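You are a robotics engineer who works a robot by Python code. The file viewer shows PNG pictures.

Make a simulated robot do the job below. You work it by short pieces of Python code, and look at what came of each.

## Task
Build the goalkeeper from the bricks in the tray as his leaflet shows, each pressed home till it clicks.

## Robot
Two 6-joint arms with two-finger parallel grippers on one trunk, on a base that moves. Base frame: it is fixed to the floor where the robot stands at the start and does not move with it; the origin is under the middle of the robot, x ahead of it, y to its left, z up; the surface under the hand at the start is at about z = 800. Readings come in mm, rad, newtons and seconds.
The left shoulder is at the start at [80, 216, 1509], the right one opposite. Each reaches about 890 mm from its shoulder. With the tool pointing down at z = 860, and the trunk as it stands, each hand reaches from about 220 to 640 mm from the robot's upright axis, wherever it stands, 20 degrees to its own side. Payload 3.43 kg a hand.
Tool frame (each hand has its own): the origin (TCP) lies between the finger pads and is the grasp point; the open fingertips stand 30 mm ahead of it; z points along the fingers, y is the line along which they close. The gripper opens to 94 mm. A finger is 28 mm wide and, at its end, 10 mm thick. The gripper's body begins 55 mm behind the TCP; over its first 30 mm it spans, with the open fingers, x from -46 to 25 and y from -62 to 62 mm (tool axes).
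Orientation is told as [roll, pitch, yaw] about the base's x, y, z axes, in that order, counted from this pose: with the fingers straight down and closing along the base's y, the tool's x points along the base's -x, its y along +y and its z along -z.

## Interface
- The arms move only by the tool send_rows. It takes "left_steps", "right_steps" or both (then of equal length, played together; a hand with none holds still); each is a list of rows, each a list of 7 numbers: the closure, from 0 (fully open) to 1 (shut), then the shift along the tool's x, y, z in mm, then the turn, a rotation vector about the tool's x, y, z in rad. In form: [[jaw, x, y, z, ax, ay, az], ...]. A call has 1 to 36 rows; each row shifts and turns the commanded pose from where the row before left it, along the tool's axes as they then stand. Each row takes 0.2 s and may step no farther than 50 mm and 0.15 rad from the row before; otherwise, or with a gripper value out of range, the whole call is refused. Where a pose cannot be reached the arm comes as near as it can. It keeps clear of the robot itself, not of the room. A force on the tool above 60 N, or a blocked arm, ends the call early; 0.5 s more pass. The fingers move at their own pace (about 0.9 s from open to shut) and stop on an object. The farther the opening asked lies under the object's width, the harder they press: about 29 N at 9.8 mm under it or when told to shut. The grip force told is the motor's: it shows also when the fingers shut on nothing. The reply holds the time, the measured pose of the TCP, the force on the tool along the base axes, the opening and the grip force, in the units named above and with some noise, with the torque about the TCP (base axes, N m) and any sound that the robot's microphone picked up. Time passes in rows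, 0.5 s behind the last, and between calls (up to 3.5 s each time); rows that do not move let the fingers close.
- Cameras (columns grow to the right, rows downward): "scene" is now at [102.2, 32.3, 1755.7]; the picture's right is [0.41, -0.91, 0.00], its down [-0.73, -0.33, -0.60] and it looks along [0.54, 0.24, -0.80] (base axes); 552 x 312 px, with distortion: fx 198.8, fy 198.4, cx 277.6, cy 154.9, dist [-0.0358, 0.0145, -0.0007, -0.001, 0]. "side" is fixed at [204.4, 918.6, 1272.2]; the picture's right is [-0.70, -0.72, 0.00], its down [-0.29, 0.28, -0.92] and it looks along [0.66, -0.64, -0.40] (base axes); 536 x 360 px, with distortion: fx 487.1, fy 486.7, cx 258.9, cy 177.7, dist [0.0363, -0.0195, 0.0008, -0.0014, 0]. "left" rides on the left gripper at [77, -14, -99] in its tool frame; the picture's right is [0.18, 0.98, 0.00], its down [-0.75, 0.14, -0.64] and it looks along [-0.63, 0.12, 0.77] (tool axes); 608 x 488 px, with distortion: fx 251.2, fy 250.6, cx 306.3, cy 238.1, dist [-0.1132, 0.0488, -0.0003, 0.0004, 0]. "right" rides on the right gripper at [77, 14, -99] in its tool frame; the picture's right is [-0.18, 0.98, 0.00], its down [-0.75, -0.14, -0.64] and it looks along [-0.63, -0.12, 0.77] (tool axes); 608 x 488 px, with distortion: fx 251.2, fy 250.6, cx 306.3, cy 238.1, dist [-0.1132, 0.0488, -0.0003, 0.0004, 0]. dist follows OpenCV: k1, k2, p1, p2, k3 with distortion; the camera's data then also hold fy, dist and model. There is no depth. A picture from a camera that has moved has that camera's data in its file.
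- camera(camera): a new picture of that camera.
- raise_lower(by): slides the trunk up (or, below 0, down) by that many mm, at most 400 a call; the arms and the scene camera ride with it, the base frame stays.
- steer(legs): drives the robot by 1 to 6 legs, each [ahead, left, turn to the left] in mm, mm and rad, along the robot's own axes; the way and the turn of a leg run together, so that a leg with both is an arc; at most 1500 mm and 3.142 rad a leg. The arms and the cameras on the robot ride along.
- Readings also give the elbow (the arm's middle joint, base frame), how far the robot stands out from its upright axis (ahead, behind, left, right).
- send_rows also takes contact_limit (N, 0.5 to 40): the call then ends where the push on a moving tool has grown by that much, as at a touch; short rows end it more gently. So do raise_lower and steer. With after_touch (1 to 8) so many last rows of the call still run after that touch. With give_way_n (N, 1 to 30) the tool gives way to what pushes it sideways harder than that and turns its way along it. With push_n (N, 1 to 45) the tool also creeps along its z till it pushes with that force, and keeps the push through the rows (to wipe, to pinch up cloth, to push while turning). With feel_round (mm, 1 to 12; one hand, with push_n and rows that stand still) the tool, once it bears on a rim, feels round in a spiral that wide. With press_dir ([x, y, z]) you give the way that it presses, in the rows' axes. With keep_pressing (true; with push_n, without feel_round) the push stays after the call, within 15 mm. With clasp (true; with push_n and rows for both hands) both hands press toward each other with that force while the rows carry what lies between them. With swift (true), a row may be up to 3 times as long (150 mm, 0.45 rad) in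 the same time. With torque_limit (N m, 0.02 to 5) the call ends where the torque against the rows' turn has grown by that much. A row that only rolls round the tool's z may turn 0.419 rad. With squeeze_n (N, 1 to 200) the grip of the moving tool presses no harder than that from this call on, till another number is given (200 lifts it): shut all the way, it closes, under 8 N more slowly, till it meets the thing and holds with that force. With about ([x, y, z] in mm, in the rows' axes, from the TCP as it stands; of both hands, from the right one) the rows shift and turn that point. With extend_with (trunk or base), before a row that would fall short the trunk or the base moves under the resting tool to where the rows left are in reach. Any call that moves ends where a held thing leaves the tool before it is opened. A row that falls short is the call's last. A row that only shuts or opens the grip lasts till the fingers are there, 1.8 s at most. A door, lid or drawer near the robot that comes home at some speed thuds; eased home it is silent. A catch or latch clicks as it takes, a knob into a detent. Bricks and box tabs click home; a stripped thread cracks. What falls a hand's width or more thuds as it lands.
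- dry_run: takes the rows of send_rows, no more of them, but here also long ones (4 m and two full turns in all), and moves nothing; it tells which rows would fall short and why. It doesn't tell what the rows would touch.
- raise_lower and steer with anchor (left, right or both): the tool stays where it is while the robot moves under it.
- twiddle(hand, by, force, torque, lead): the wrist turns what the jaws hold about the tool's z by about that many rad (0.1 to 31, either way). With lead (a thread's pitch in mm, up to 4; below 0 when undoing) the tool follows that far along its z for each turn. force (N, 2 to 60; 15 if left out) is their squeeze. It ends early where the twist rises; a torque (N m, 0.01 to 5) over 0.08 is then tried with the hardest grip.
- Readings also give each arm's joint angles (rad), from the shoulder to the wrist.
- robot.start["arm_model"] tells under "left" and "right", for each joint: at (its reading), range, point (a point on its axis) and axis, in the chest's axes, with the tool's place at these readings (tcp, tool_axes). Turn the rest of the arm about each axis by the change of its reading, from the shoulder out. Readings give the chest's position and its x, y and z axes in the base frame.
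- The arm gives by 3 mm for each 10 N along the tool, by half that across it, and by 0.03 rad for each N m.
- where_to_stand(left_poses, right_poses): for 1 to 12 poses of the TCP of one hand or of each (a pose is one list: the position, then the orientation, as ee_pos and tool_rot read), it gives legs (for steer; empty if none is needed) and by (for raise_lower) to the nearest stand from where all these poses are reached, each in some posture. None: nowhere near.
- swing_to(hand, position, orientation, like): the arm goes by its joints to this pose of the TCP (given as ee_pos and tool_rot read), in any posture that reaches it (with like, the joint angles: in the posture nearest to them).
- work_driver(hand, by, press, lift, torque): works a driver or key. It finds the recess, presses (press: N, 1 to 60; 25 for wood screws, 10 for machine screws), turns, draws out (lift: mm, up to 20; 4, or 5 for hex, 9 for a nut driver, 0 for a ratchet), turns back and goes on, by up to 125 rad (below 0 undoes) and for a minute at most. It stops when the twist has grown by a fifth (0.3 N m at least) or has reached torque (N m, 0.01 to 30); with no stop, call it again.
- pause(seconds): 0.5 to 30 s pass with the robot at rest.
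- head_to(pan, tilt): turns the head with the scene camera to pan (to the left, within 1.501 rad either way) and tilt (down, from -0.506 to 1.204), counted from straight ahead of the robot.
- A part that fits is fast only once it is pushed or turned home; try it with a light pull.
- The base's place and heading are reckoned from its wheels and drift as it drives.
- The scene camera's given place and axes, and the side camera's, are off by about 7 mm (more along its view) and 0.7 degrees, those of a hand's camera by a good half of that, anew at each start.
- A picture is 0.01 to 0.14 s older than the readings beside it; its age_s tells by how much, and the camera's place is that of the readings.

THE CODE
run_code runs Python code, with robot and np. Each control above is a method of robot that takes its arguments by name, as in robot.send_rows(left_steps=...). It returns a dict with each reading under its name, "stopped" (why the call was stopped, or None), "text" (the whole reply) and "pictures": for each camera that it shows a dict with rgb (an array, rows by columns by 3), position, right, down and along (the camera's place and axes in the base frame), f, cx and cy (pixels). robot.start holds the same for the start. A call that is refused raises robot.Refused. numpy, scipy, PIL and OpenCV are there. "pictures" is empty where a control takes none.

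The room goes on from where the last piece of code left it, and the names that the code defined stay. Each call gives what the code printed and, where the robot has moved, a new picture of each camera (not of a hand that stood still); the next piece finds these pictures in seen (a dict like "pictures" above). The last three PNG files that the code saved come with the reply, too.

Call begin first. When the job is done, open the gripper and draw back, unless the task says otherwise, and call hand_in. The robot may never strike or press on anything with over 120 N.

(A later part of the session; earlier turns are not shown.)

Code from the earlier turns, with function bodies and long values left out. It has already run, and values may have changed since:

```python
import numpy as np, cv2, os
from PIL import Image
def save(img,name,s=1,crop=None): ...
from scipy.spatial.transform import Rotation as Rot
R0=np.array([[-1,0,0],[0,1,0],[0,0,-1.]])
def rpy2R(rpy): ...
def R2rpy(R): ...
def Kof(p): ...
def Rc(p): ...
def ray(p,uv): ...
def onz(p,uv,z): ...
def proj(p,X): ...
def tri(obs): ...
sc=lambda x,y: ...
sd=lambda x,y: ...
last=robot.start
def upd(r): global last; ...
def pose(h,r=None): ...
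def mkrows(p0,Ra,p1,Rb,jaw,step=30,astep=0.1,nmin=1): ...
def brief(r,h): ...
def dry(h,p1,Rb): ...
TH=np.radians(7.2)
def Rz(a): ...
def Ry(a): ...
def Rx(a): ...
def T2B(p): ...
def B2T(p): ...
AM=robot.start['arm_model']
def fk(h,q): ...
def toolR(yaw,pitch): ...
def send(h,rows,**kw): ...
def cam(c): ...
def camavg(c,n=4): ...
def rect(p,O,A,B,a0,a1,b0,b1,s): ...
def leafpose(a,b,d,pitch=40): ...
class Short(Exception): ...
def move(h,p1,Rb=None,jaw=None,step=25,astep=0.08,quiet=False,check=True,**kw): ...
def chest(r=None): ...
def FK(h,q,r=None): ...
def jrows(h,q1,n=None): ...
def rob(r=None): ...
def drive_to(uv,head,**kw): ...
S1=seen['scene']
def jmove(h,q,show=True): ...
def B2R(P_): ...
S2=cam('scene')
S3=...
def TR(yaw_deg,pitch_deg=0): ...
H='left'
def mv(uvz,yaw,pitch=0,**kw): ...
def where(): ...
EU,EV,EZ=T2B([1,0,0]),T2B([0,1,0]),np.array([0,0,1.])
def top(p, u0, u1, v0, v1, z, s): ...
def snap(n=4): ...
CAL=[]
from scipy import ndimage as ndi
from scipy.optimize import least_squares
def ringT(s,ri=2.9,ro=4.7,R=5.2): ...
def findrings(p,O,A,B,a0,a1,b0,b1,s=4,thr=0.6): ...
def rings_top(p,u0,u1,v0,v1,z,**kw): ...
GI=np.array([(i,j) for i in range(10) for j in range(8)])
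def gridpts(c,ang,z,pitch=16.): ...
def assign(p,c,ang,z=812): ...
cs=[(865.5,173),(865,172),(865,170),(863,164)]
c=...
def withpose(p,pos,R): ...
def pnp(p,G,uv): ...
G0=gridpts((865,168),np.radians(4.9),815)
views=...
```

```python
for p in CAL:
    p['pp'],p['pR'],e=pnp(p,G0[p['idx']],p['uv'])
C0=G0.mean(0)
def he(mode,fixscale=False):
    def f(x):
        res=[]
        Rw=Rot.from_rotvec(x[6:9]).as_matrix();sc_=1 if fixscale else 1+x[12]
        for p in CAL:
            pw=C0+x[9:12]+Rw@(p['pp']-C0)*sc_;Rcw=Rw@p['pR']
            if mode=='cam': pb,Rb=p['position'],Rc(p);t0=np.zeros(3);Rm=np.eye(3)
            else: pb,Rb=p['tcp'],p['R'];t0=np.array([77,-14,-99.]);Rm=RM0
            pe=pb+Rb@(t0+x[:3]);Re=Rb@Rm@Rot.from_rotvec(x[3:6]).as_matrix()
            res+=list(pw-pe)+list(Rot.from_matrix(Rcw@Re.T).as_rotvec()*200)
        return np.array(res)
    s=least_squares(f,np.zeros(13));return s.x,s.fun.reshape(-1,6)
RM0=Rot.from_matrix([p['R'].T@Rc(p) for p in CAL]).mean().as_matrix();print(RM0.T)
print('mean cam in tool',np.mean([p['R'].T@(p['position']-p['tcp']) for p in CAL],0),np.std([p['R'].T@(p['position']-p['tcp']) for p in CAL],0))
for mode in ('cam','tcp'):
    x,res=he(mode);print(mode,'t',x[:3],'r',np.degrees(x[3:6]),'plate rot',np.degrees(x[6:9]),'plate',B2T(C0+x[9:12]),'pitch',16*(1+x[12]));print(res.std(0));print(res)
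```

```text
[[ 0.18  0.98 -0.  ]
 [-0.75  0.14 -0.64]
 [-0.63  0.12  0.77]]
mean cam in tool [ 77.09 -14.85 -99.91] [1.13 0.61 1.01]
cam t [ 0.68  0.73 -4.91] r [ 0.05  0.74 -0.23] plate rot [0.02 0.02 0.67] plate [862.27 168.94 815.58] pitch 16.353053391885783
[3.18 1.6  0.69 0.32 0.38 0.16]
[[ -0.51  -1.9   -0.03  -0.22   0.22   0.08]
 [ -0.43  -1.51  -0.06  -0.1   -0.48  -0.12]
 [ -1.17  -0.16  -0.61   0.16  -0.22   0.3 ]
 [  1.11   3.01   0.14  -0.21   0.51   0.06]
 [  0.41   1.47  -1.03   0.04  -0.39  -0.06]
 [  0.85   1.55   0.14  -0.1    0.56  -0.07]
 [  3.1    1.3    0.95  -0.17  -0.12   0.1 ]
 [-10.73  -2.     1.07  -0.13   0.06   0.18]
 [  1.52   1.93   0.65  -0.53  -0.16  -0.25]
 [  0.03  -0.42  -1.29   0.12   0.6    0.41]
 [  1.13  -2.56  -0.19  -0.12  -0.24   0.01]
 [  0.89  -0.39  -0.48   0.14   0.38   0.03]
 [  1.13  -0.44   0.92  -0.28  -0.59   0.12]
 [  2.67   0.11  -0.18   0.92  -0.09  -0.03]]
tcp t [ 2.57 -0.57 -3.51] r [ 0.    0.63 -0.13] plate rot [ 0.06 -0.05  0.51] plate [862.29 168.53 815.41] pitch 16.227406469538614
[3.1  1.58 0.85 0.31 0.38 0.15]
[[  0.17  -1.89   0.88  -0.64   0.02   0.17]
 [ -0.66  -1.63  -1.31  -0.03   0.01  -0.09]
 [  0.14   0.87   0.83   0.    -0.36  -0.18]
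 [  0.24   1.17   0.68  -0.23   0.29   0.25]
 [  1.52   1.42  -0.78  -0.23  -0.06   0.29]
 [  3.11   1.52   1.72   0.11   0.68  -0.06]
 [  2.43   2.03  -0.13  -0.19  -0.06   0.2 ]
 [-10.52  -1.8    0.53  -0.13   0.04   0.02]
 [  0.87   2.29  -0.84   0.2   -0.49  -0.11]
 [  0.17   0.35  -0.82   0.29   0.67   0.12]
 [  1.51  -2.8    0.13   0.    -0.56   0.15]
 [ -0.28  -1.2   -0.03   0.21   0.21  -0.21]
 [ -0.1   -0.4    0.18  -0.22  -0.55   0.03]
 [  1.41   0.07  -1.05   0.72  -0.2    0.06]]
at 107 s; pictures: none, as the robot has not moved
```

```python
p=CAL[7];p['idx'],p['uv'],sh=assign(p,(855,166),np.radians(4.9),814);print(len(p['idx']),sh)
p['pp'],p['pR'],e=pnp(p,G0[p['idx']],p['uv'])
for mode in ('cam','tcp'):
  for fs in (False,True):
    x,res=he(mode,fs);print(mode,'t',x[:3],'r',np.degrees(x[3:6]),'plate rot',np.degrees(x[6:9]),'plate',B2T(C0+x[9:12]),'pitch',16*(1+x[12]));print(res.std(0))
  print(res)
```

```text
70 (np.float64(0.0), np.float64(-1.0))
cam t [ 4.2  -1.31 -1.83] r [0.08 0.15 0.41] plate rot [-0.    0.05 -0.21] plate [859.48 169.29 814.91] pitch 16.078986949217658
[0.66 0.42 0.54 0.22 0.29 0.14]
cam t [ 4.22 -1.35 -1.33] r [0.08 0.16 0.4 ] plate rot [-0.    0.05 -0.2 ] plate [859.35 169.28 815.38] pitch 16.0
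[0.67 0.39 0.56 0.22 0.29 0.14]
[[-0.24 -0.49 -0.5  -0.21  0.25  0.05]
 [-0.58  0.31  0.09 -0.12 -0.18 -0.15]
 [-0.83 -0.44 -0.74  0.24 -0.01  0.27]
 [ 0.45  0.67 -0.01 -0.12  0.56  0.03]
 [-0.76  0.19 -0.48  0.13 -0.34 -0.09]
 [-0.37  0.2  -1.04 -0.    0.63 -0.1 ]
 [-0.29 -0.57  0.75 -0.14 -0.15  0.06]
 [-0.17  0.6   0.87 -0.31 -0.1   0.13]
 [ 0.31  0.19  0.7  -0.45 -0.11 -0.29]
 [-0.62 -0.13 -0.41  0.05 -0.39  0.17]
 [-0.19  0.15 -0.15 -0.25  0.04 -0.02]
 [ 0.76  0.01  0.22  0.2  -0.1  -0.06]
 [ 1.28 -0.14  0.34  0.22  0.04 -0.01]
 [ 1.24 -0.56  0.36  0.24 -0.13 -0.12]]
tcp t [2.78 2.95 0.19] r [0.03 0.04 0.5 ] plate rot [ 0.04 -0.02 -0.35] plate [859.51 168.89 814.75] pitch 15.949890933654048
[0.66 0.52 0.59 0.26 0.31 0.16]
tcp t [ 2.95  2.9  -0.08] r [0.03 0.04 0.5 ] plate rot [ 0.04 -0.02 -0.36] plate [859.6  168.89 814.45] pitch 16.0
[0.65 0.5  0.62 0.26 0.31 0.16]
[[ 0.35 -0.42  0.6  -0.65  0.04  0.14]
 [-0.8   0.17 -1.22 -0.07  0.31 -0.12]
 [ 0.45  0.68  0.75  0.07 -0.15 -0.21]
 [-0.43 -0.9   0.56 -0.13  0.33  0.21]
 [ 0.27  0.05 -0.44 -0.14 -0.02  0.25]
 [ 1.85  0.11  0.95  0.2   0.73 -0.1 ]
 [-0.84  0.1  -0.28 -0.17 -0.11  0.17]
 [ 0.18  0.63  0.38 -0.32 -0.15 -0.03]
 [-0.32  0.59 -0.82  0.29 -0.45 -0.14]
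 [-0.43  0.62 -0.16  0.2  -0.33 -0.12]
 [ 0.26 -0.07  0.13 -0.15 -0.28  0.11]
 [-0.34 -0.58  0.48  0.26 -0.28 -0.3 ]
 [ 0.05 -0.28 -0.3   0.28  0.07 -0.11]
 [-0.24 -0.71 -0.63  0.03 -0.25 -0.03]]
at 107 s; pictures: none, as the robot has not moved
```

```python
XC,_=he('cam',True);XT,_=he('tcp',True)
TC=np.array([77,-14,-99.])+XT[:3];RM=RM0@Rot.from_rotvec(XT[3:6]).as_matrix()
def fixcam(p):
    p1=p['position']+Rc(p)@XC[:3];R1=Rc(p)@Rot.from_rotvec(XC[3:6]).as_matrix()
    p2=p['tcp']+p['R']@TC;R2=p['R']@RM
    q=withpose(p,(p1+p2)/2-[0,0,0.0],Rot.from_matrix([R1,R2]).mean().as_matrix());return q
def look(n=3):
    upd(robot.pause(seconds=0.5))
    p=camavg('left',n);p['tcp'],p['R']=pose(H)
    return fixcam(p)
print(np.std([fixcam(p)['position']-(C0+Rz(np.radians(-.28))@(p['pp']-C0)) for p in CAL],0))
mv([830,200,920],60,10,quiet=True)
mv([810,330,930],90,22);where()
A1=look()
mv([820,60,930],60,0,quiet=True)
mv([850,0,920],0,0);where()
A2=look()
save(top(A1,660,1010,250,540,828,4),'a.png')
save(top(A2,740,1010,-180,120,828,4),'b.png')
```

```text
[0.41 0.33 0.3 ]
left t 112.8 pos [761.9, 429.3, 929.7] rot [0.002, -0.385, 1.693] F [-0.8, 0.1, -0.5] T [0.0, -0.02, 0.05] w 93.9 gf 0.0 elb [754.8, 35.2, 1150.9] stop None
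TCP T [809.7  330.42 929.7 ] rpy T deg [  0.11 -22.06  89.8 ] elbow T [ 753.26  -59.68 1150.9 ] q [1.382, 0.681, 0.0, 0.911, -0.075, -1.218, 0.195] chest z 1408.1
left t 119.4 pos [845.1, 107.0, 918.6] rot [0.0, -0.004, 0.12] F [-0.3, 0.2, -0.2] T [-0.01, -0.01, 0.0] w 93.9 gf 0.2 elb [751.3, -186.4, 1043.9] stop None
TCP T [851.85   0.24 918.6 ] rpy T deg [ 0.   -0.23 -0.32] elbow T [ 722.01 -279.09 1043.9 ] q [1.129, -0.007, 0.0, 1.943, 0.003, -1.934, -1.136] chest z 1408.1
at 120 s; pictures: scene, left, side, a.png, b.png
```

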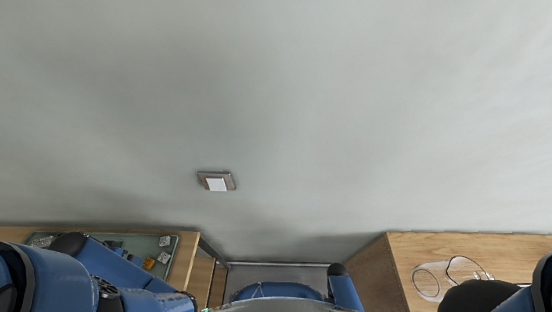

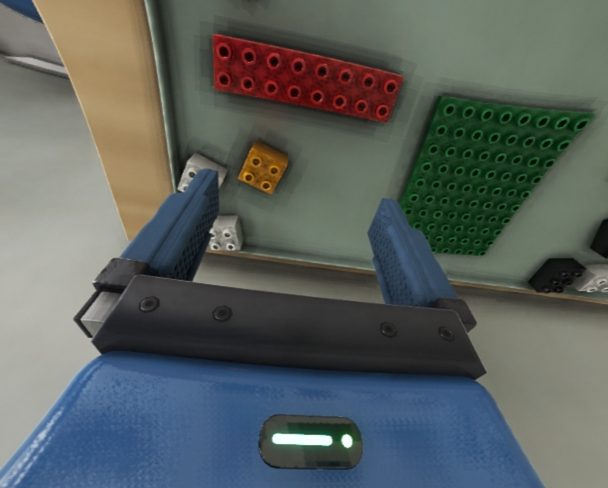

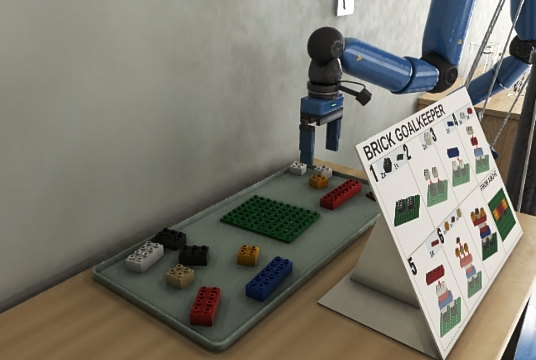

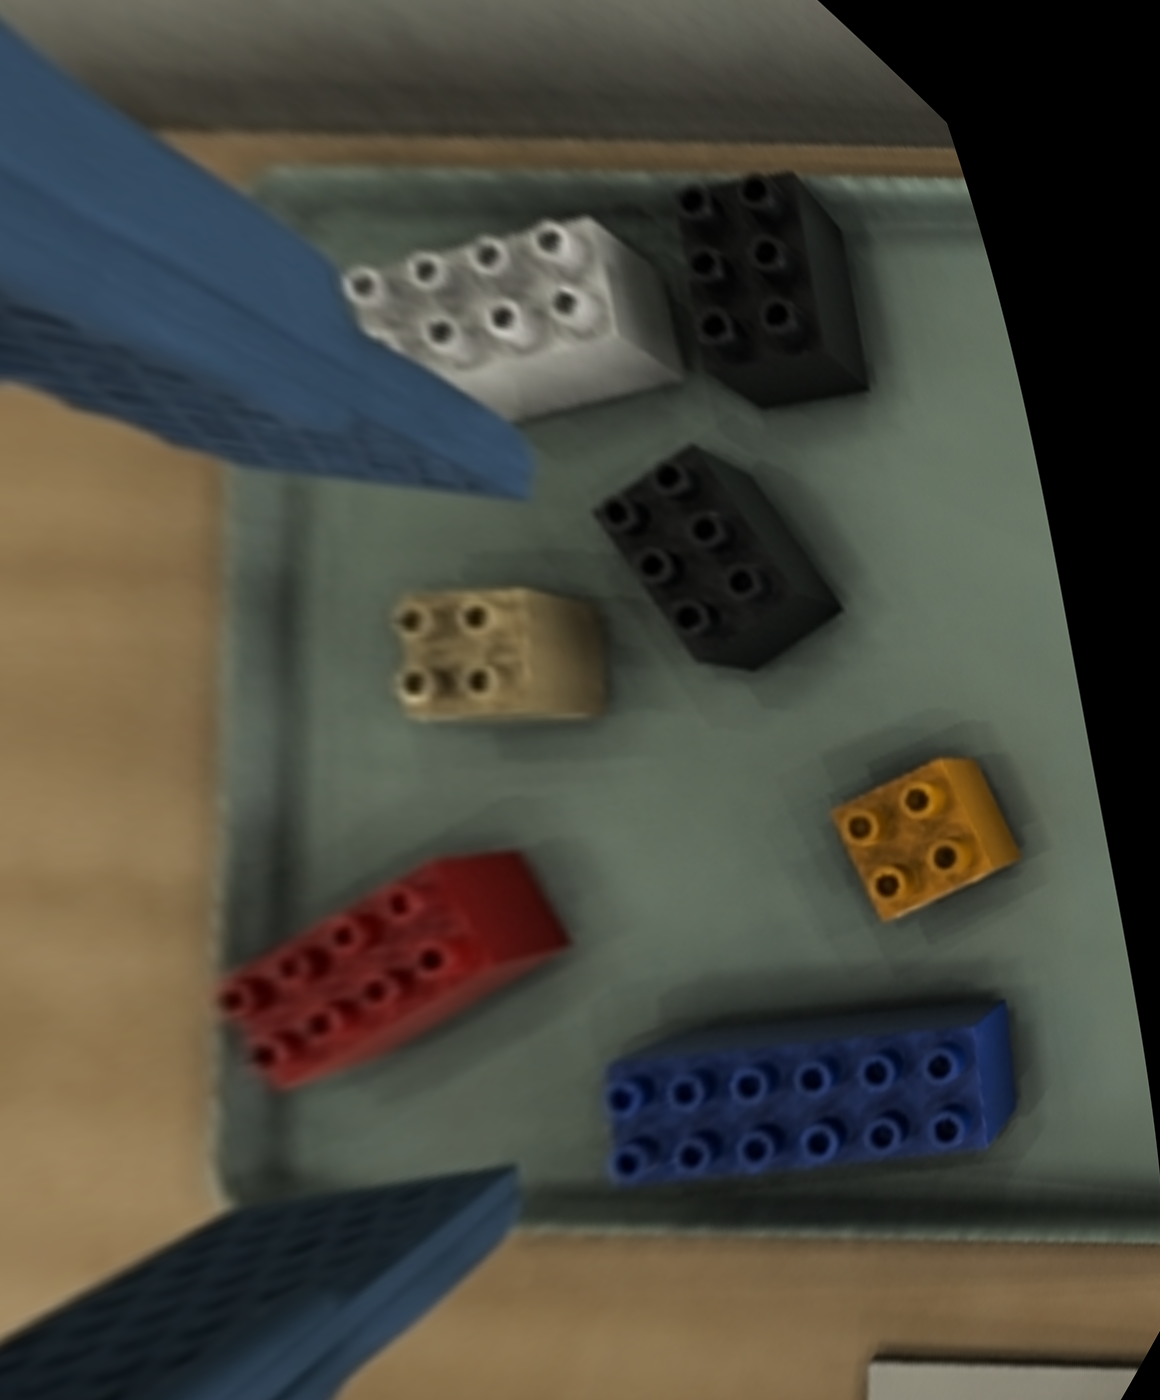

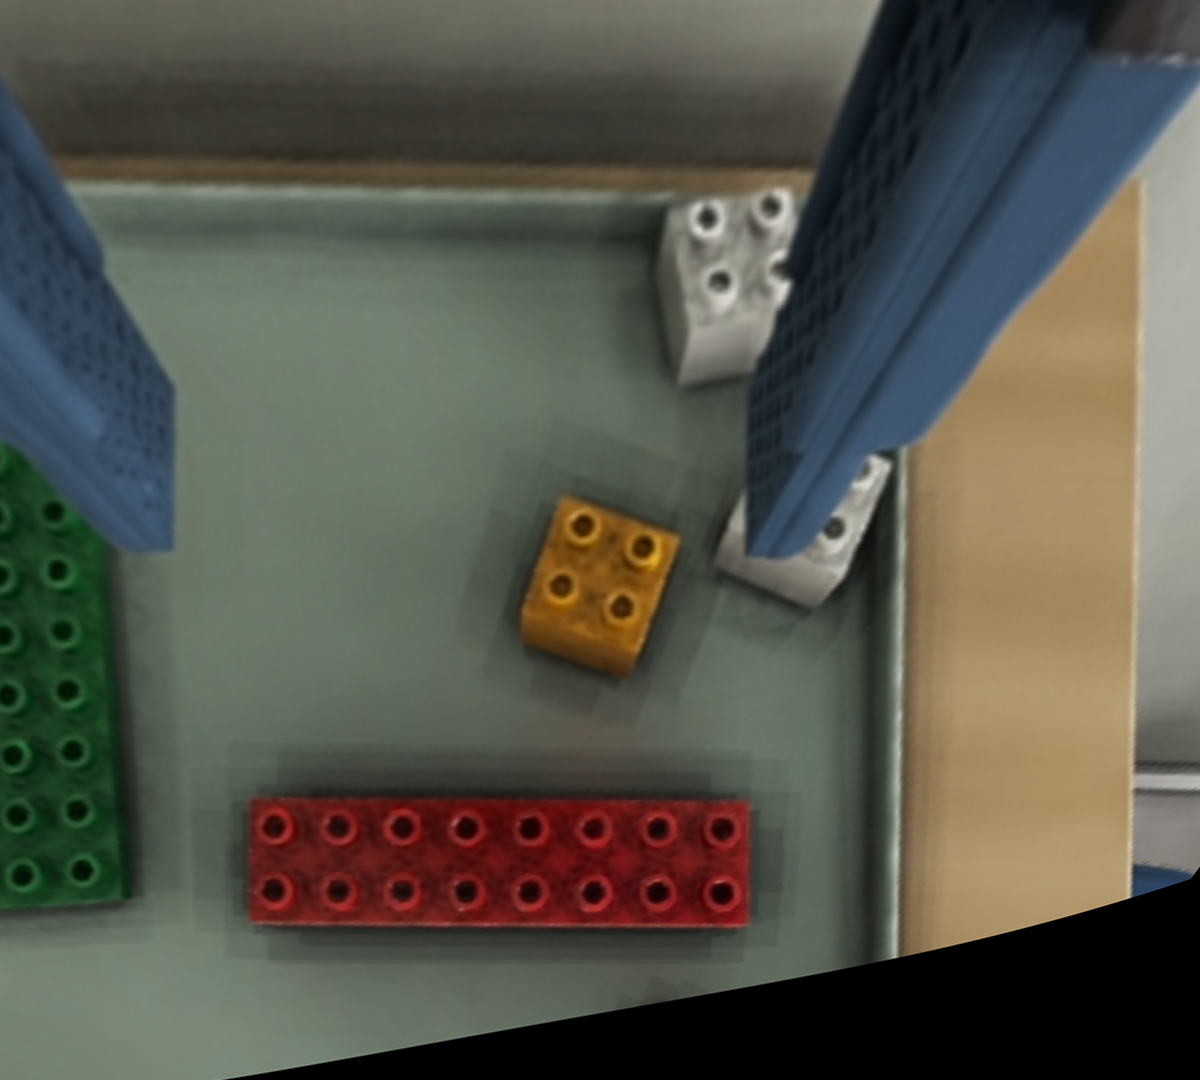

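```python
mv([800,120,930],45,0,quiet=True)
Cr=camavg('right',2);Sn=cam('scene')
save(Cr['rgb'],'a.png',4,(400,120,608,440))
save(A2['rgb'],'b.png',4,(0,0,200,280))
print(B2T(tri([(S2,(236.5,111.5)),(S3,(228.5,164.5)),(S1,(243.5,84.5))])[0]))
```

```text
[1012.86 -360.92 1184.12]
at 122 s; pictures: scene, left, side, a.png, b.png
```

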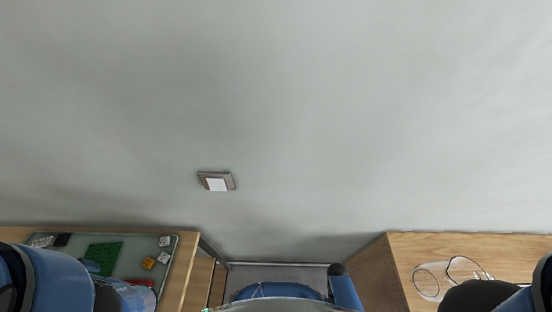

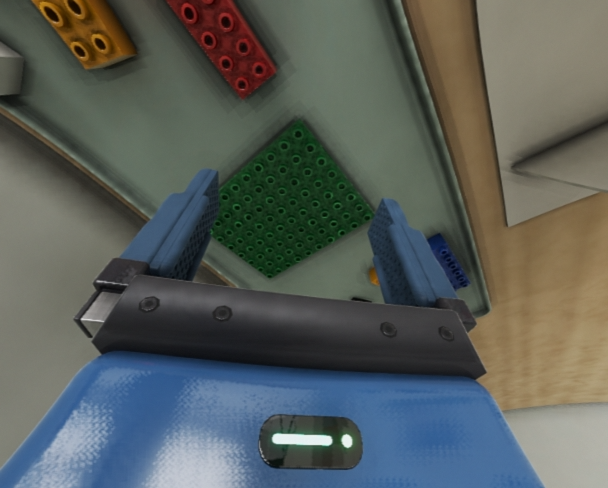

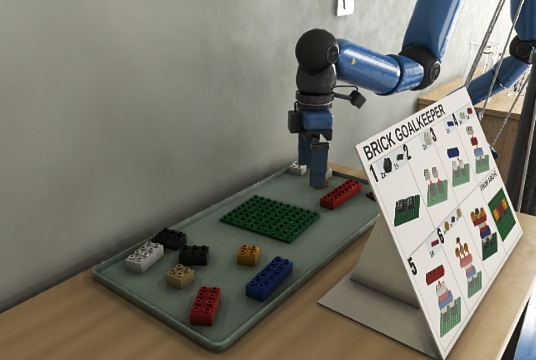

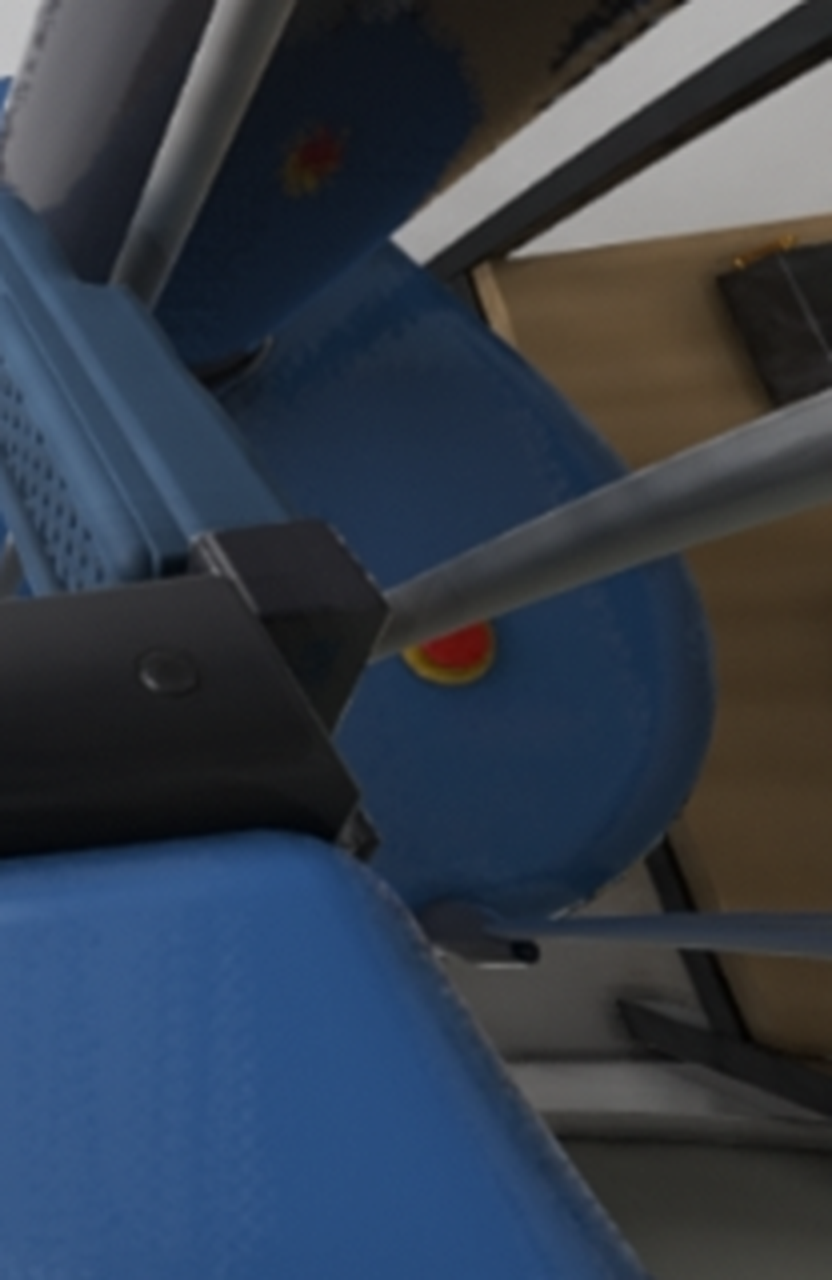

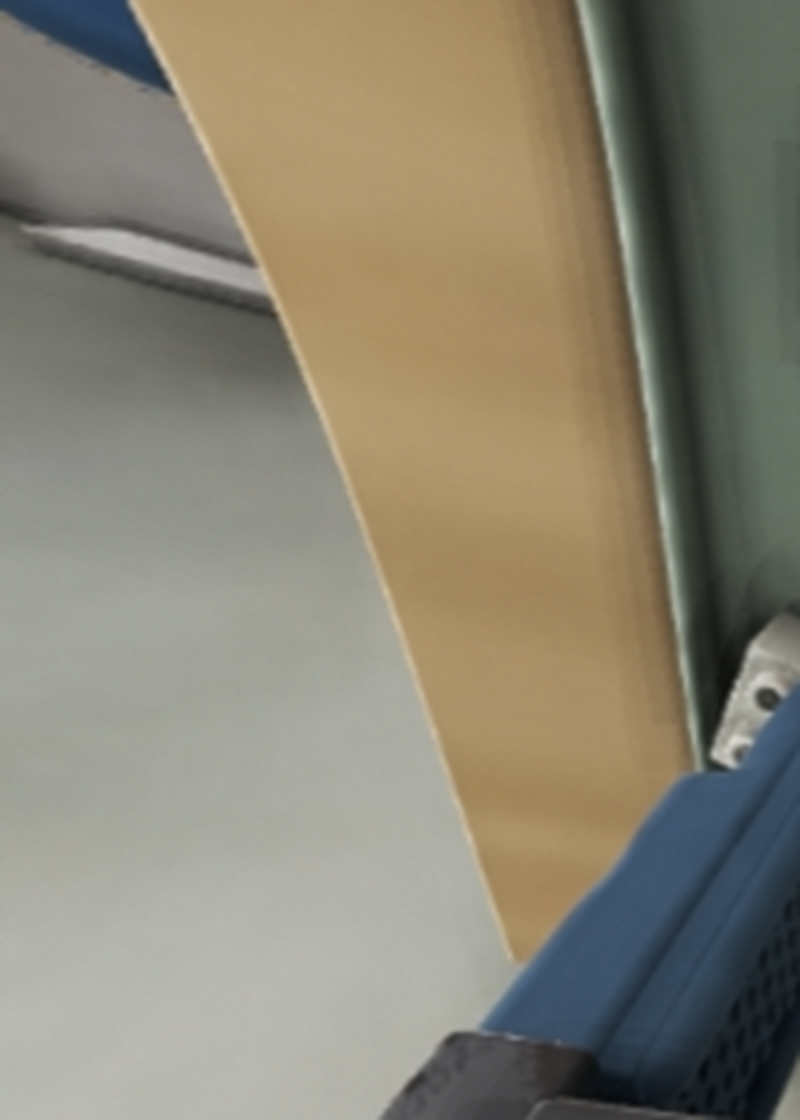

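```python
drive_to((668,-510),0.003)
PL=dict(c=np.array([859.5,169.0]),ang=np.radians(4.6),z=814.8)
def fitplate(p,search=7,mask=None,show=True):
    # plate pose (stud tops) in the table frame, as seen by the corrected camera
    c=PL['c']
    p['rings']=rings_top(p,c[0]-100,c[0]+100,c[1]-85,c[1]+85,PL['z'])
    d=p['rings'];d=d[d[:,5]>0.8];G=gridpts(c,PL['ang'],PL['z']);best=None
    keep=np.ones(80,bool) if mask is None else mask
    for du in np.arange(-search,search+.1,1):
        for dv in np.arange(-search,search+.1,1):
            D=np.linalg.norm(d[:,None,:2]-(G+T2B([du,dv,0]))[None,:,:2],axis=2);D[:,~keep]=99
            s_=np.minimum(D.min(1),3).sum()
            if best is None or s_<best[0]: best=(s_,D,du,dv)
    D=best[1];ok=D.min(1)<2.5;idx=D.argmin(1)[ok];uv=d[ok,3:5]
    def f(x): return (proj(p,gridpts(x[:2],x[2],x[3])[idx])-uv).ravel()
    s=least_squares(f,[c[0]+best[2],c[1]+best[3],PL['ang'],PL['z']],loss='soft_l1',f_scale=0.3)
    if show: print('plate n',len(idx),'c',s.x[:2],'ang',round(np.degrees(s.x[2]),2),'z',round(s.x[3],2),'rms',round(np.sqrt(np.mean(s.fun**2)),2))
    return s.x,idx,uv
mv([850,160,910],0,0,quiet=True)
p=look();x,_,_=fitplate(p,search=24)
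```

```text
robot T [ 670.04 -509.39] head 0.0 stop None stands [305.0, 360.0, 702.0, 334.0]
plate n 80 c [860.65 168.97] ang 4.7 z 814.77 rms 0.09
at 128 s; pictures: scene, right, left, side
```

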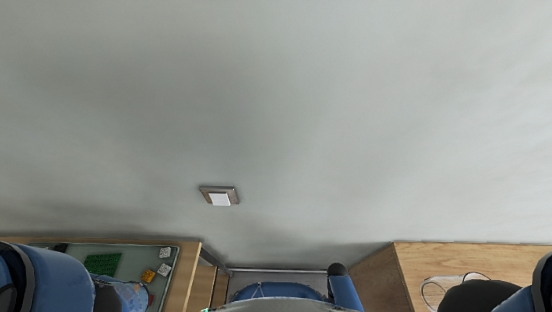

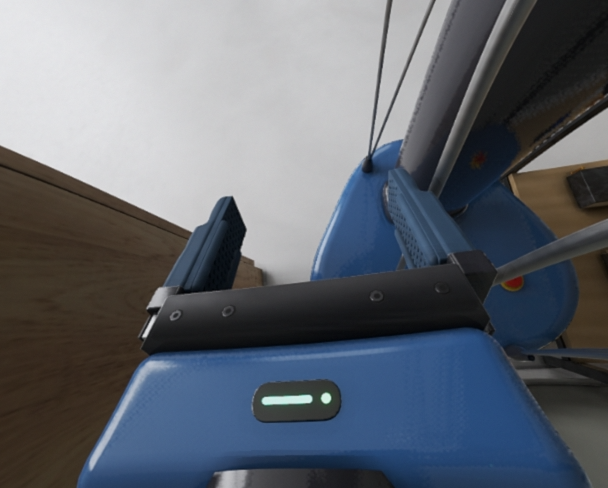

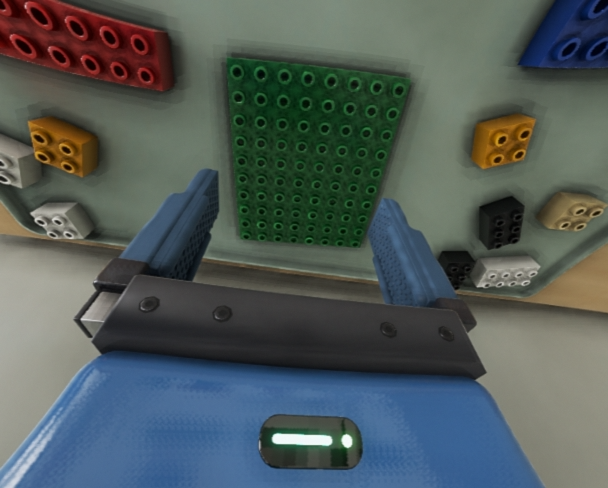

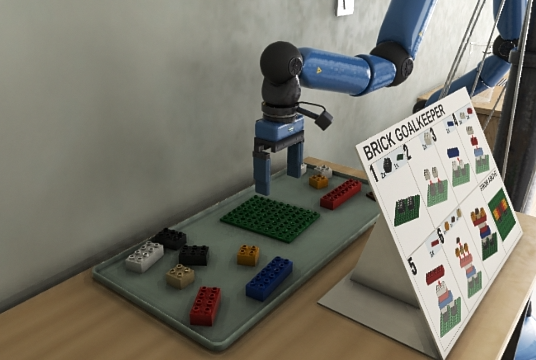

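```python
PL['c']=np.array([860.2,169.0])
def grip(w,**kw):
    j=float(np.clip(1-w/94,0,1));r=send(H,[[j,0,0,0,0,0,0]],**kw);return r
def draw(p,segs,name,s=4,crop=None,gain=1.0,flip=True):
    im=np.clip(255*(p['rgb']/255.)**(1/gain),0,255).astype(np.uint8)
    im=cv2.resize(im,None,fx=s,fy=s,interpolation=cv2.INTER_CUBIC)
    for P_,col in segs:
        P_=np.array(P_,float);Q=np.vstack([np.linspace(a,b,6) for a,b in zip(P_[:-1],P_[1:])])
        uv=((proj(p,Q)+.5)*s-.5)
        cv2.polylines(im,[np.round(uv*16).astype(np.int32)],False,col,1,cv2.LINE_AA,4)
    if crop: im=im[crop[1]*s:crop[3]*s,crop[0]*s:crop[2]*s]
    if flip: im=im[::-1,::-1]
    Image.fromarray(np.ascontiguousarray(im)).save(name)
def toolpts(p,Pt):
    # tool-frame points placed by the camera's own pose
    R=Rc(p)@RM.T;o=p['position']-R@TC
    return o+np.array(Pt,float)@R.T
def fingers(p,w):
    segs=[]
    for s_ in (-1,1):
        segs.append((toolpts(p,[[14,s_*w/2,0],[14,s_*w/2,30],[-14,s_*w/2,30],[-14,s_*w/2,0]]),(255,255,0)))
        segs.append((toolpts(p,[[14,s_*w/2,30],[14,s_*(w/2+10),30],[14,s_*(w/2+10),10]]),(255,0,255)))
    return segs
r=grip(42);brief(r,H);p=look();w=last['left_gripper_width'];print(w)
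draw(p,fingers(p,w),'a.png',6,(200,140,420,320),1.3)
def ik(pos,R,dz=0,q0=None):
    q0=np.array(q0 if q0 is not None else last['left_joint angles']);ix=[0,1,3,4,5,6]
    c,A=chest();c=c+[0,0,dz]
    def f(x):
        q=np.zeros(7);q[ix]=x;p_,R_,_=fk(H,q)
        return np.r_[c+A@p_-pos,200*Rot.from_matrix(A@R_@R.T).as_rotvec()]
    rg=np.array(AM[H]['range'])[ix];rg[2,0]=0.25
    s=least_squares(f,np.clip(q0[ix],rg[:,0]+1e-3,rg[:,1]-1e-3),bounds=(rg[:,0],rg[:,1]));q=np.zeros(7);q[ix]=s.x
    return q,np.linalg.norm(s.fun),B2T(c+fk(H,q)[2]@A.T)
FLOOR=804.0
def tcp_for(c,yaw,pitch,off=0,tip=4.0):
    # TCP so that the fingertips' middle is at c (+off along the heading) and the lowest corner is tip above the floor
    R=Rz(np.radians(yaw))@Ry(-np.radians(pitch))@R0
    t=np.array([c[0]+off*np.cos(np.radians(yaw)),c[1]+off*np.sin(np.radians(yaw)),FLOOR+tip+14*abs(np.sin(np.radians(pitch)))])
    return t-R@[0,0,30]
for n,c,yw,pt in [('blackA',(945.5,356),9.5,10),('blackB',(873,370),34.8,0),('blackB',(873,370),34.8,15),('white4',(936.5,424),103.8,30),('tan',(847.5,429),92.5,25),('red4',(765,457),120,35),('blue',(731.5,344),96,0),('orange',(799.5,314.5),25.5,0)]:
    t=tcp_for(c,yw,pt)
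    for zc in (1300,1250,1200,1150):
        q,e,pts=ik(T2B(t),TR(yw,pt),zc-last['chest position'][2])
        print(n,zc,'err',round(e,1),'q',q,'elbow',pts[3].round(),'wrist',pts[5].round())
```

```text
left t 128.5 pos [821.8, 265.0, 910.0] rot [-0.001, 0.0, 0.126] F [-0.2, -0.4, 1.2] T [0.01, 0.03, 0.0] w 42.7 gf 0.0 elb [789.9, -50.1, 1075.5] stop None
42.7
blackA 1300 err 20.2 q [ 1.33  1.07  0.    0.25  0.17 -1.19 -1.21] elbow [ 828.   32. 1160.] wrist [ 900.  322. 1046.]
blackA 1250 err 7.7 q [ 1.33  1.15  0.    0.25  0.16 -1.3  -1.2 ] elbow [ 830.   41. 1135.] wrist [ 903.  339. 1043.]
blackA 1200 err 0.0 q [ 1.33  1.15  0.    0.4   0.16 -1.48 -1.17] elbow [ 829.   42. 1086.] wrist [ 905.  349. 1042.]
blackA 1150 err 0.0 q [ 1.33  1.13  0.    0.6   0.16 -1.66 -1.14] elbow [ 829.   39. 1028.] wrist [ 905.  349. 1042.]
blackB 1300 err 28.7 q [ 1.38  1.08  0.    0.25 -0.   -1.23 -0.78] elbow [ 810.   37. 1162.] wrist [ 866.  331. 1050.]
blackB 1250 err 16.6 q [ 1.38  1.15  0.    0.25 -0.   -1.34 -0.78] elbow [ 811.   46. 1136.] wrist [ 869.  347. 1046.]
blackB 1200 err 7.1 q [ 1.38  1.22  0.    0.25 -0.   -1.45 -0.78] elbow [ 813.   53. 1112.] wrist [ 871.  360. 1044.]
blackB 1150 err 0.3 q [ 1.38  1.3   0.    0.25 -0.   -1.55 -0.78] elbow [ 814.   59. 1088.] wrist [ 873.  370. 1043.]
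blackB 1300 err 1.4 q [ 1.45  1.06  0.    0.25  0.21 -1.14 -0.91] elbow [ 787.   38. 1156.] wrist [ 823.  333. 1039.]
blackB 1250 err 0.0 q [ 1.45  0.95  0.    0.65  0.2  -1.42 -0.86] elbow [ 785.   19. 1068.] wrist [ 823.  335. 1039.]
blackB 1200 err 0.0 q [ 1.45  0.94  0.    0.81  0.19 -1.58 -0.82] elbow [ 785.   19. 1017.] wrist [ 823.  335. 1039.]
blackB 1150 err 0.0 q [ 1.45  0.97  0.    0.91  0.2  -1.7  -0.8 ] elbow [785.  24. 977.] wrist [ 823.  335. 1039.]
white4 1300 err 14.2 q [ 1.23  1.03  0.    0.25 -0.37 -0.83  0.76] elbow [ 858.   17. 1146.] wrist [ 956.  294. 1020.]
white4 1250 err 0.0 q [ 1.22  1.06  0.    0.35 -0.34 -0.99  0.71] elbow [ 860.   21. 1106.] wrist [ 965.  310. 1018.]
white4 1200 err 0.0 q [ 1.22  0.99  0.    0.66 -0.3  -1.21  0.63] elbow [ 856.    9. 1031.] wrist [ 965.  310. 1018.]
white4 1150 err 0.0 q [ 1.22  1.    0.    0.8  -0.29 -1.36  0.59] elbow [857.  11. 984.] wrist [ 965.  310. 1018.]
tan 1300 err 4.3 q [ 1.4   1.04  0.    0.25 -0.12 -0.86  0.27] elbow [ 802.   33. 1150.] wrist [ 851.  324. 1027.]
tan 1250 err 0.0 q [ 1.4   0.95  0.    0.61 -0.1  -1.13  0.23] elbow [ 799.   17. 1068.] wrist [ 852.  330. 1027.]
tan 1200 err 0.0 q [ 1.4   0.93  0.    0.79 -0.09 -1.3   0.22] elbow [ 799.   15. 1014.] wrist [ 852.  330. 1027.]
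tan 1150 err 0.0 q [ 1.4   0.96  0.    0.9  -0.09 -1.43  0.2 ] elbow [800.  19. 972.] wrist [ 852.  330. 1027.]
red4 1300 err 16.3 q [ 1.44  1.02  0.    0.25 -0.49 -0.78  0.91] elbow [ 789.   31. 1141.] wrist [ 826.  321. 1011.]
red4 1250 err 0.2 q [ 1.43  1.09  0.    0.25 -0.47 -0.89  0.87] elbow [ 792.   42. 1116.] wrist [ 832.  340. 1009.]
red4 1200 err 0.0 q [ 1.43  0.98  0.    0.65 -0.39 -1.15  0.73] elbow [ 790.   24. 1028.] wrist [ 832.  340. 1008.]
red4 1150 err 0.0 q [ 1.43  0.98  0.    0.8  -0.37 -1.29  0.67] elbow [790.  25. 979.] wrist [ 832.  340. 1008.]
blue 1300 err 3.0 q [ 1.59  1.07  0.    0.25 -0.   -1.31  0.08] elbow [ 739.   41. 1159.] wrist [ 732.  340. 1044.]
blue 1250 err 0.0 q [ 1.59  0.97  0.    0.61 -0.   -1.58  0.08] elbow [ 739.   26. 1077.] wrist [ 731.  344. 1043.]
blue 1200 err 0.0 q [ 1.59  0.97  0.    0.78 -0.   -1.74  0.08] elbow [ 739.   25. 1024.] wrist [ 731.  344. 1043.]
blue 1150 err 0.0 q [ 1.59  0.99  0.    0.88 -0.   -1.87  0.08] elbow [739.  30. 984.] wrist [ 731.  344. 1043.]
orange 1300 err 0.0 q [ 1.48  0.84  0.    0.72 -0.   -1.55 -1.04] elbow [ 772.   -1. 1085.] wrist [ 799.  314. 1043.]
orange 1250 err 0.0 q [ 1.48  0.83  0.    0.9  -0.   -1.72 -1.04] elbow [ 772.   -4. 1032.] wrist [ 799.  314. 1043.]
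orange 1200 err 0.0 q [ 1.48  0.85  0.    1.01 -0.   -1.86 -1.04] elbow [772.   1. 988.] wrist [ 799.  314. 1043.]
orange 1150 err 0.0 q [ 1.48  0.89  0.    1.09 -0.   -1.98 -1.04] elbow [773.  10. 951.] wrist [ 799.  314. 1043.]
at 129 s; pictures: scene, left, side, a.png
```

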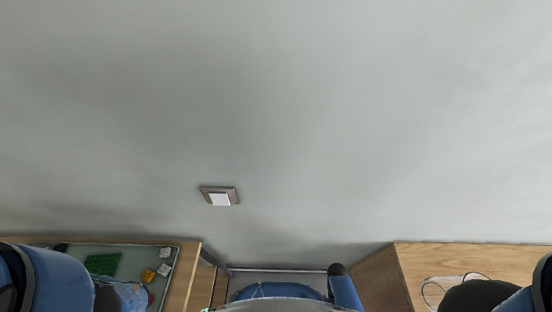

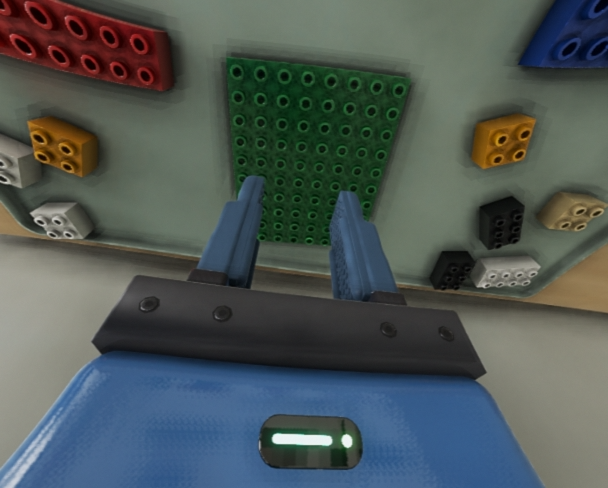

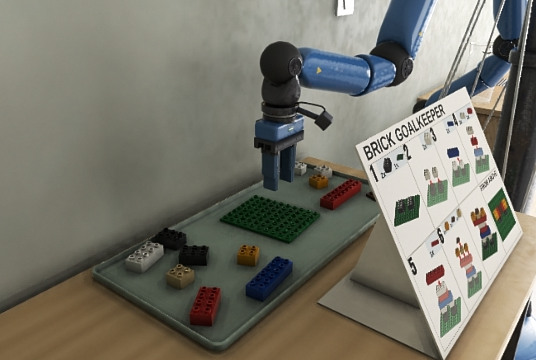

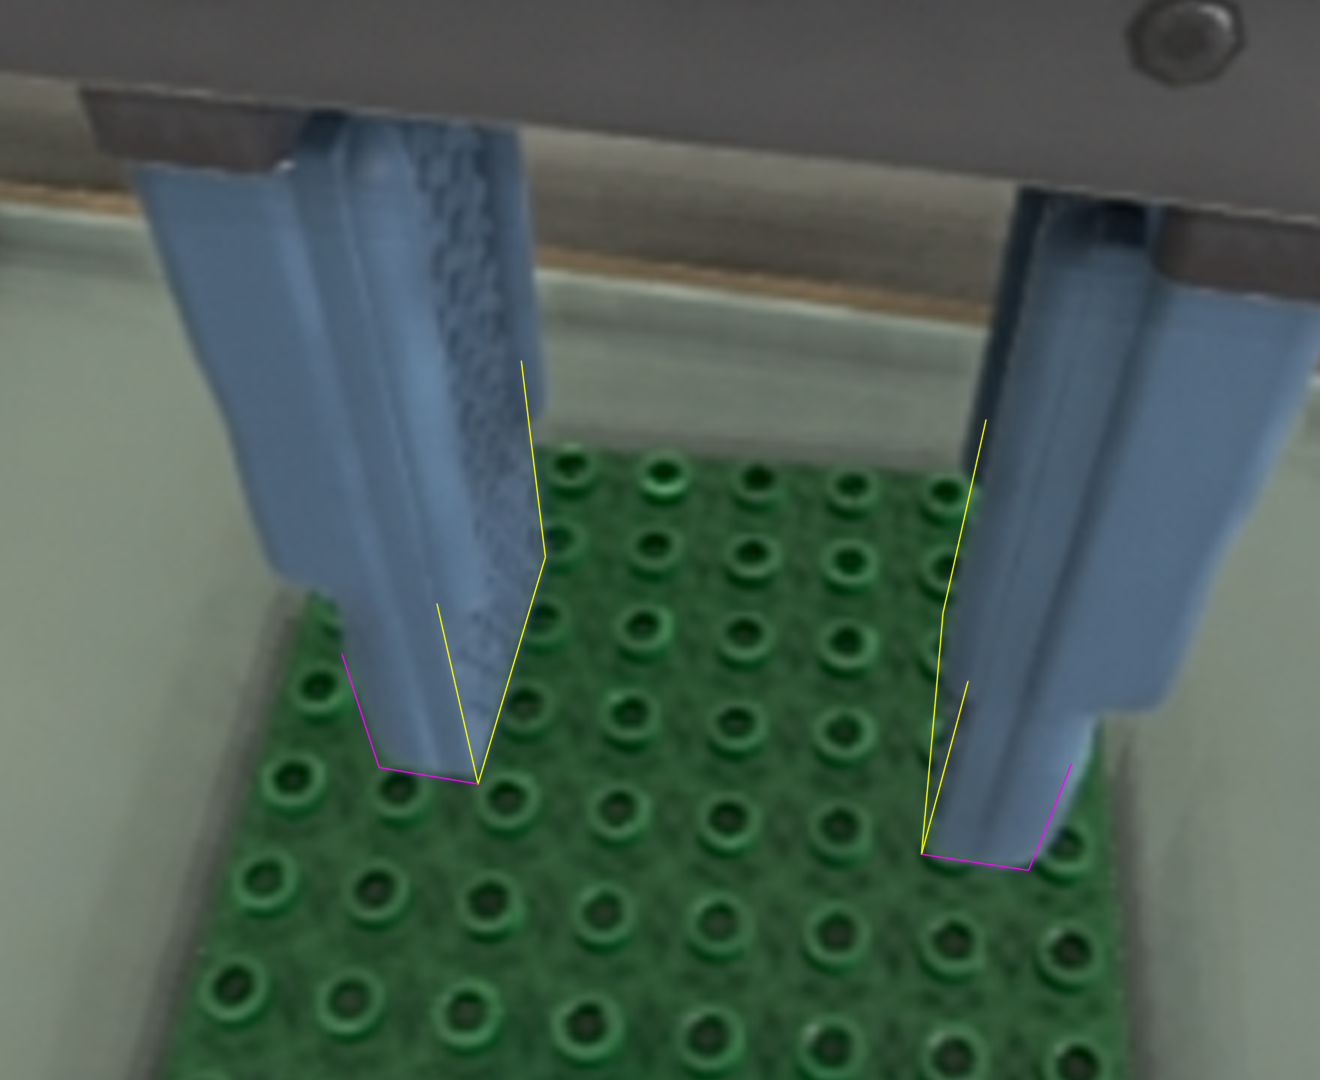

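```python
ZB=828.0
BR={'blackA':dict(c=[946,356.3],a=9.5,n=3),'blackB':dict(c=[873.7,370],a=34.8,n=3),'white4':dict(c=[937,424],a=103.8,n=4),
'tan':dict(c=[848,428.8],a=92.5,n=2),'orangeL':dict(c=[800,314.5],a=25.5,n=2),'red4':dict(c=[765.7,457],a=120,n=4),'blue':dict(c=[732,344],a=95.9,n=6),
'red8':dict(c=[795.7,-4.5],a=89.6,n=8),'orangeR':dict(c=[869,-30.5],a=-19.7,n=2),'white1':dict(c=[950,-66.2],a=11,n=2),'white2':dict(c=[889.7,-85],a=-26,n=2),'brown':dict(c=[745,-55],a=0,n=2,z=815.2)}
def studs(c,a,n,z):
    g=np.array([((i-(n-1)/2)*16,j*8,0) for i in range(n) for j in (-1,1)])
    return T2B([c[0],c[1],z])+g@Rz(TH+np.radians(a)).T
def box(c,a,n,z0,z1,col=(0,255,0),ny=2):
    g=np.array([(-1,-1),(1,-1),(1,1),(-1,1),(-1,-1)])*[n*8-.1,ny*8-.1]
    f=lambda z:T2B([c[0],c[1],z])+np.c_[g,np.zeros(5)]@Rz(TH+np.radians(a)).T
    return [(f(z0),col),(f(z1),col)]+[(np.array([f(z0)[i],f(z1)[i]]),col) for i in range(4)]
def fitbrick(p,name,search=6,thr=0.65,store=True,freez=False):
    b=BR[name];c=b['c'];n=b['n'];z=b.get('z',ZB);L=n*8+16+search
    d=rings_top(p,c[0]-L,c[0]+L,c[1]-L,c[1]+L,z,thr=thr)
    if len(d)<2: print(name,'no rings');return None
    best=None
    for da in np.arange(-8,8.1,2):
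        G=studs(c,b['a']+da,n,z)
        for du in np.arange(-search,search+.1,1):
            for dv in np.arange(-search,search+.1,1):
                D=np.linalg.norm(d[:,None,:2]-(G+T2B([du,dv,0]))[None,:,:2],axis=2)
                s_=np.minimum(D.min(0),2.5).sum()
                if best is None or s_<best[0]: best=(s_,D,du,dv,da)
    D=best[1];ok=D.min(0)<2.0;j=D.argmin(0)[ok]
    if ok.sum()<2: print(name,'too few');return None
    f=lambda x:(proj(p,studs(x[:2],x[2],n,x[3] if freez else z)[ok])-d[j,3:5]).ravel()
    s=least_squares(f,[c[0]+best[2],c[1]+best[3],b['a']+best[4],z],loss='soft_l1',f_scale=0.3)
    print(name,'studs',int(ok.sum()),'/',2*n,'c',s.x[:2],'a',round(s.x[2],1),'z',round(s.x[3],1),'rms',round(np.sqrt(np.mean(s.fun**2)),2),'ncc',d[j,5].mean().round(2))
    if store and ok.sum()>=3: b['c']=s.x[:2].copy();b['a']=s.x[2]
    return s.x
def trunk(zc,**kw):
    by=zc-last['chest position'][2]
    if abs(by)<3: return
    r=upd(robot.raise_lower(by=float(by),**kw))
    print('chest',r['chest position'][2],'stop',r['stopped'],'TCP',B2T(pose(H)[0]),'elbow',B2T(r['left_elbow']),'right z',r['right_ee_pos'][2])
    for l in r['text'].split('\n'):
        if any(w in l.lower() for w in ('sound','bump','short','heard')): print('   >>',l)
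    return r
for n in ('blackB','orangeL','blue','tan','red4'): fitbrick(A1,n,store=False,freez=True)
fitbrick(A2,'red8',store=False,freez=True)
mv([850,260,940],35,15,quiet=True)
trunk(1300,anchor='left')
where()
```

```text
blackB studs 6 / 6 c [873.76 372.01] a 34.6 z 826.4 rms 0.06 ncc 0.87
orangeL studs 4 / 4 c [799.39 314.36] a 25.7 z 828.3 rms 0.08 ncc 0.96
blue studs 12 / 12 c [731.32 344.18] a 95.9 z 828.2 rms 0.07 ncc 0.94
tan studs 4 / 4 c [847.69 430.6 ] a 92.6 z 826.7 rms 0.1 ncc 0.87
red4 studs 8 / 8 c [765.2  456.68] a 120.0 z 828.5 rms 0.07 ncc 0.84
red8 studs 16 / 16 c [795.08  -4.48] a 89.6 z 828.2 rms 0.09 ncc 0.93
chest 1299.3 stop None TCP [852.16 259.64 941.  ] elbow [ 775.64  -62.81 1020.2 ] right z 597.6
TCP T [852.16 259.64 941.  ] rpy T deg [  0.   -14.9   35.03] elbow T [ 775.64  -62.81 1020.2 ] q [1.454, 0.586, 0.0, 1.487, 0.204, -1.89, -0.763] chest z 1299.3
at 134 s; pictures: scene, right, left, side
```

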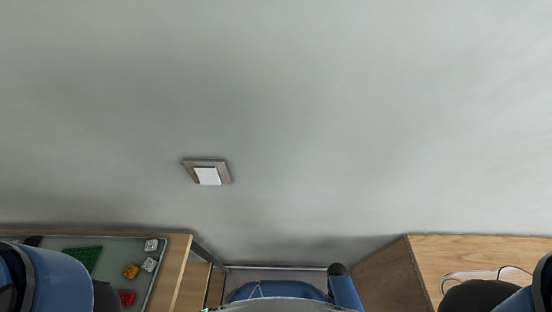

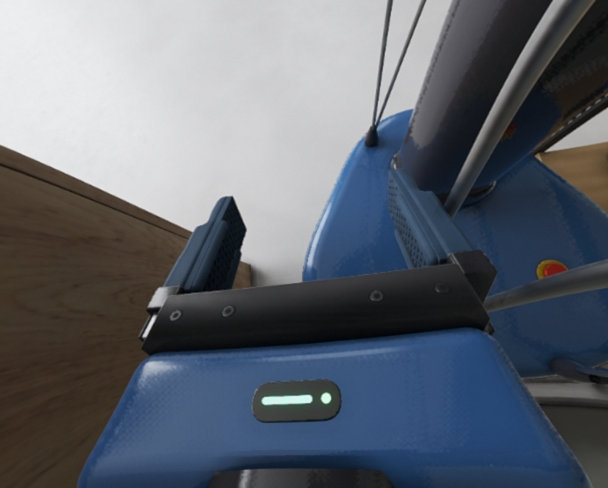

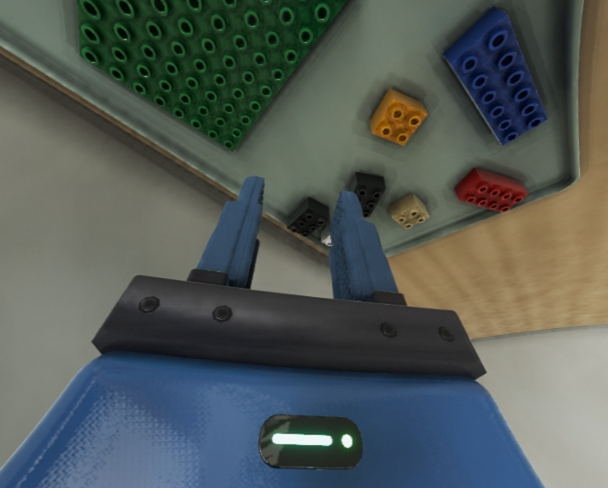

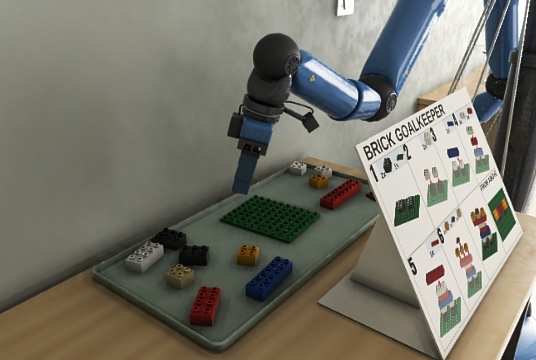

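```python
def tpose(p):
    R=Rc(p)@RM.T;return p['position']-R@TC,R
def goto(p,uvz,yaw,pitch=0,**kw):
    # step from the pose seen in picture p (fused reading) to the aim
    p0,Ra=tpose(p);pm,Rm=pose(H)
    return move(H,pm+(T2B(uvz)-p0),Rm@Ra.T@TR(yaw,pitch),**kw)
def footprint(c,yaw,pitch,w,off=0,tip=4):
    t=T2B(tcp_for(c,yaw,pitch,off,tip));R=TR(yaw,pitch);segs=[]
    for s_ in (-1,1):
        segs.append((t+np.array([[14,s_*w/2,30],[-14,s_*w/2,30],[-14,s_*(w/2+10),30],[14,s_*(w/2+10),30],[14,s_*w/2,30]])@R.T,(255,255,0)))
    return segs
def showplan(p,name,yaw,pitch,w,off=0,tip=4,fn='a.png',gain=1.6):
    b=BR[name];uv=proj(p,T2B([*b['c'],820]))[0].astype(int)
    crop=(max(0,uv[0]-130),max(0,uv[1]-100),min(608,uv[0]+130),min(488,uv[1]+100))
    draw(p,box(b['c'],b['a'],b['n'],FLOOR,b.get('z',ZB)-4.6)+footprint(b['c'],yaw,pitch,w,off,tip),fn,5,crop,gain)
t=tcp_for(BR['blackB']['c'],34.8,15)
mv([850,320,900],35,15,quiet=True)
trunk(1230,anchor='left')
mv(t+[0,0,38],34.8,15);where()
p=look()
for n in ('blackB','blackA','tan','white4','orangeL'): fitbrick(p,n)
showplan(p,'blackB',34.8,15,42)
```

```text
chest 1231.3 stop None TCP [849.8  319.11 900.2 ] elbow [ 775.68  -13.83 1001.  ] right z 529.6
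left t 137.4 pos [813.0, 474.2, 877.5] rot [0.0, -0.26, 0.737] F [0.3, -0.2, 0.3] T [-0.01, 0.01, 0.01] w 42.7 gf 0.1 elb [775.3, 119.8, 1049.2] stop None
TCP T [866.02 368.56 877.5 ] rpy T deg [  0.   -14.9   35.03] elbow T [ 784.2    21.68 1049.2 ] q [1.45, 0.958, 0.0, 0.806, 0.194, -1.588, -0.822] chest z 1231.3
blackB studs 6 / 6 c [873.69 371.79] a 34.8 z 828.0 rms 0.09 ncc 0.87
blackA studs 2 / 6 c [945.92 357.19] a 12.5 z 828.0 rms 0.04 ncc 0.75
tan studs 4 / 4 c [847.83 430.1 ] a 93.1 z 828.0 rms 0.09 ncc 0.92
white4 studs 8 / 8 c [936.99 425.55] a 103.5 z 828.0 rms 0.17 ncc 0.84
orangeL studs 2 / 4 c [800.01 315.65] a 26.8 z 828.0 rms 0.05 ncc 0.87
at 138 s; pictures: scene, right, left, side, a.png
```

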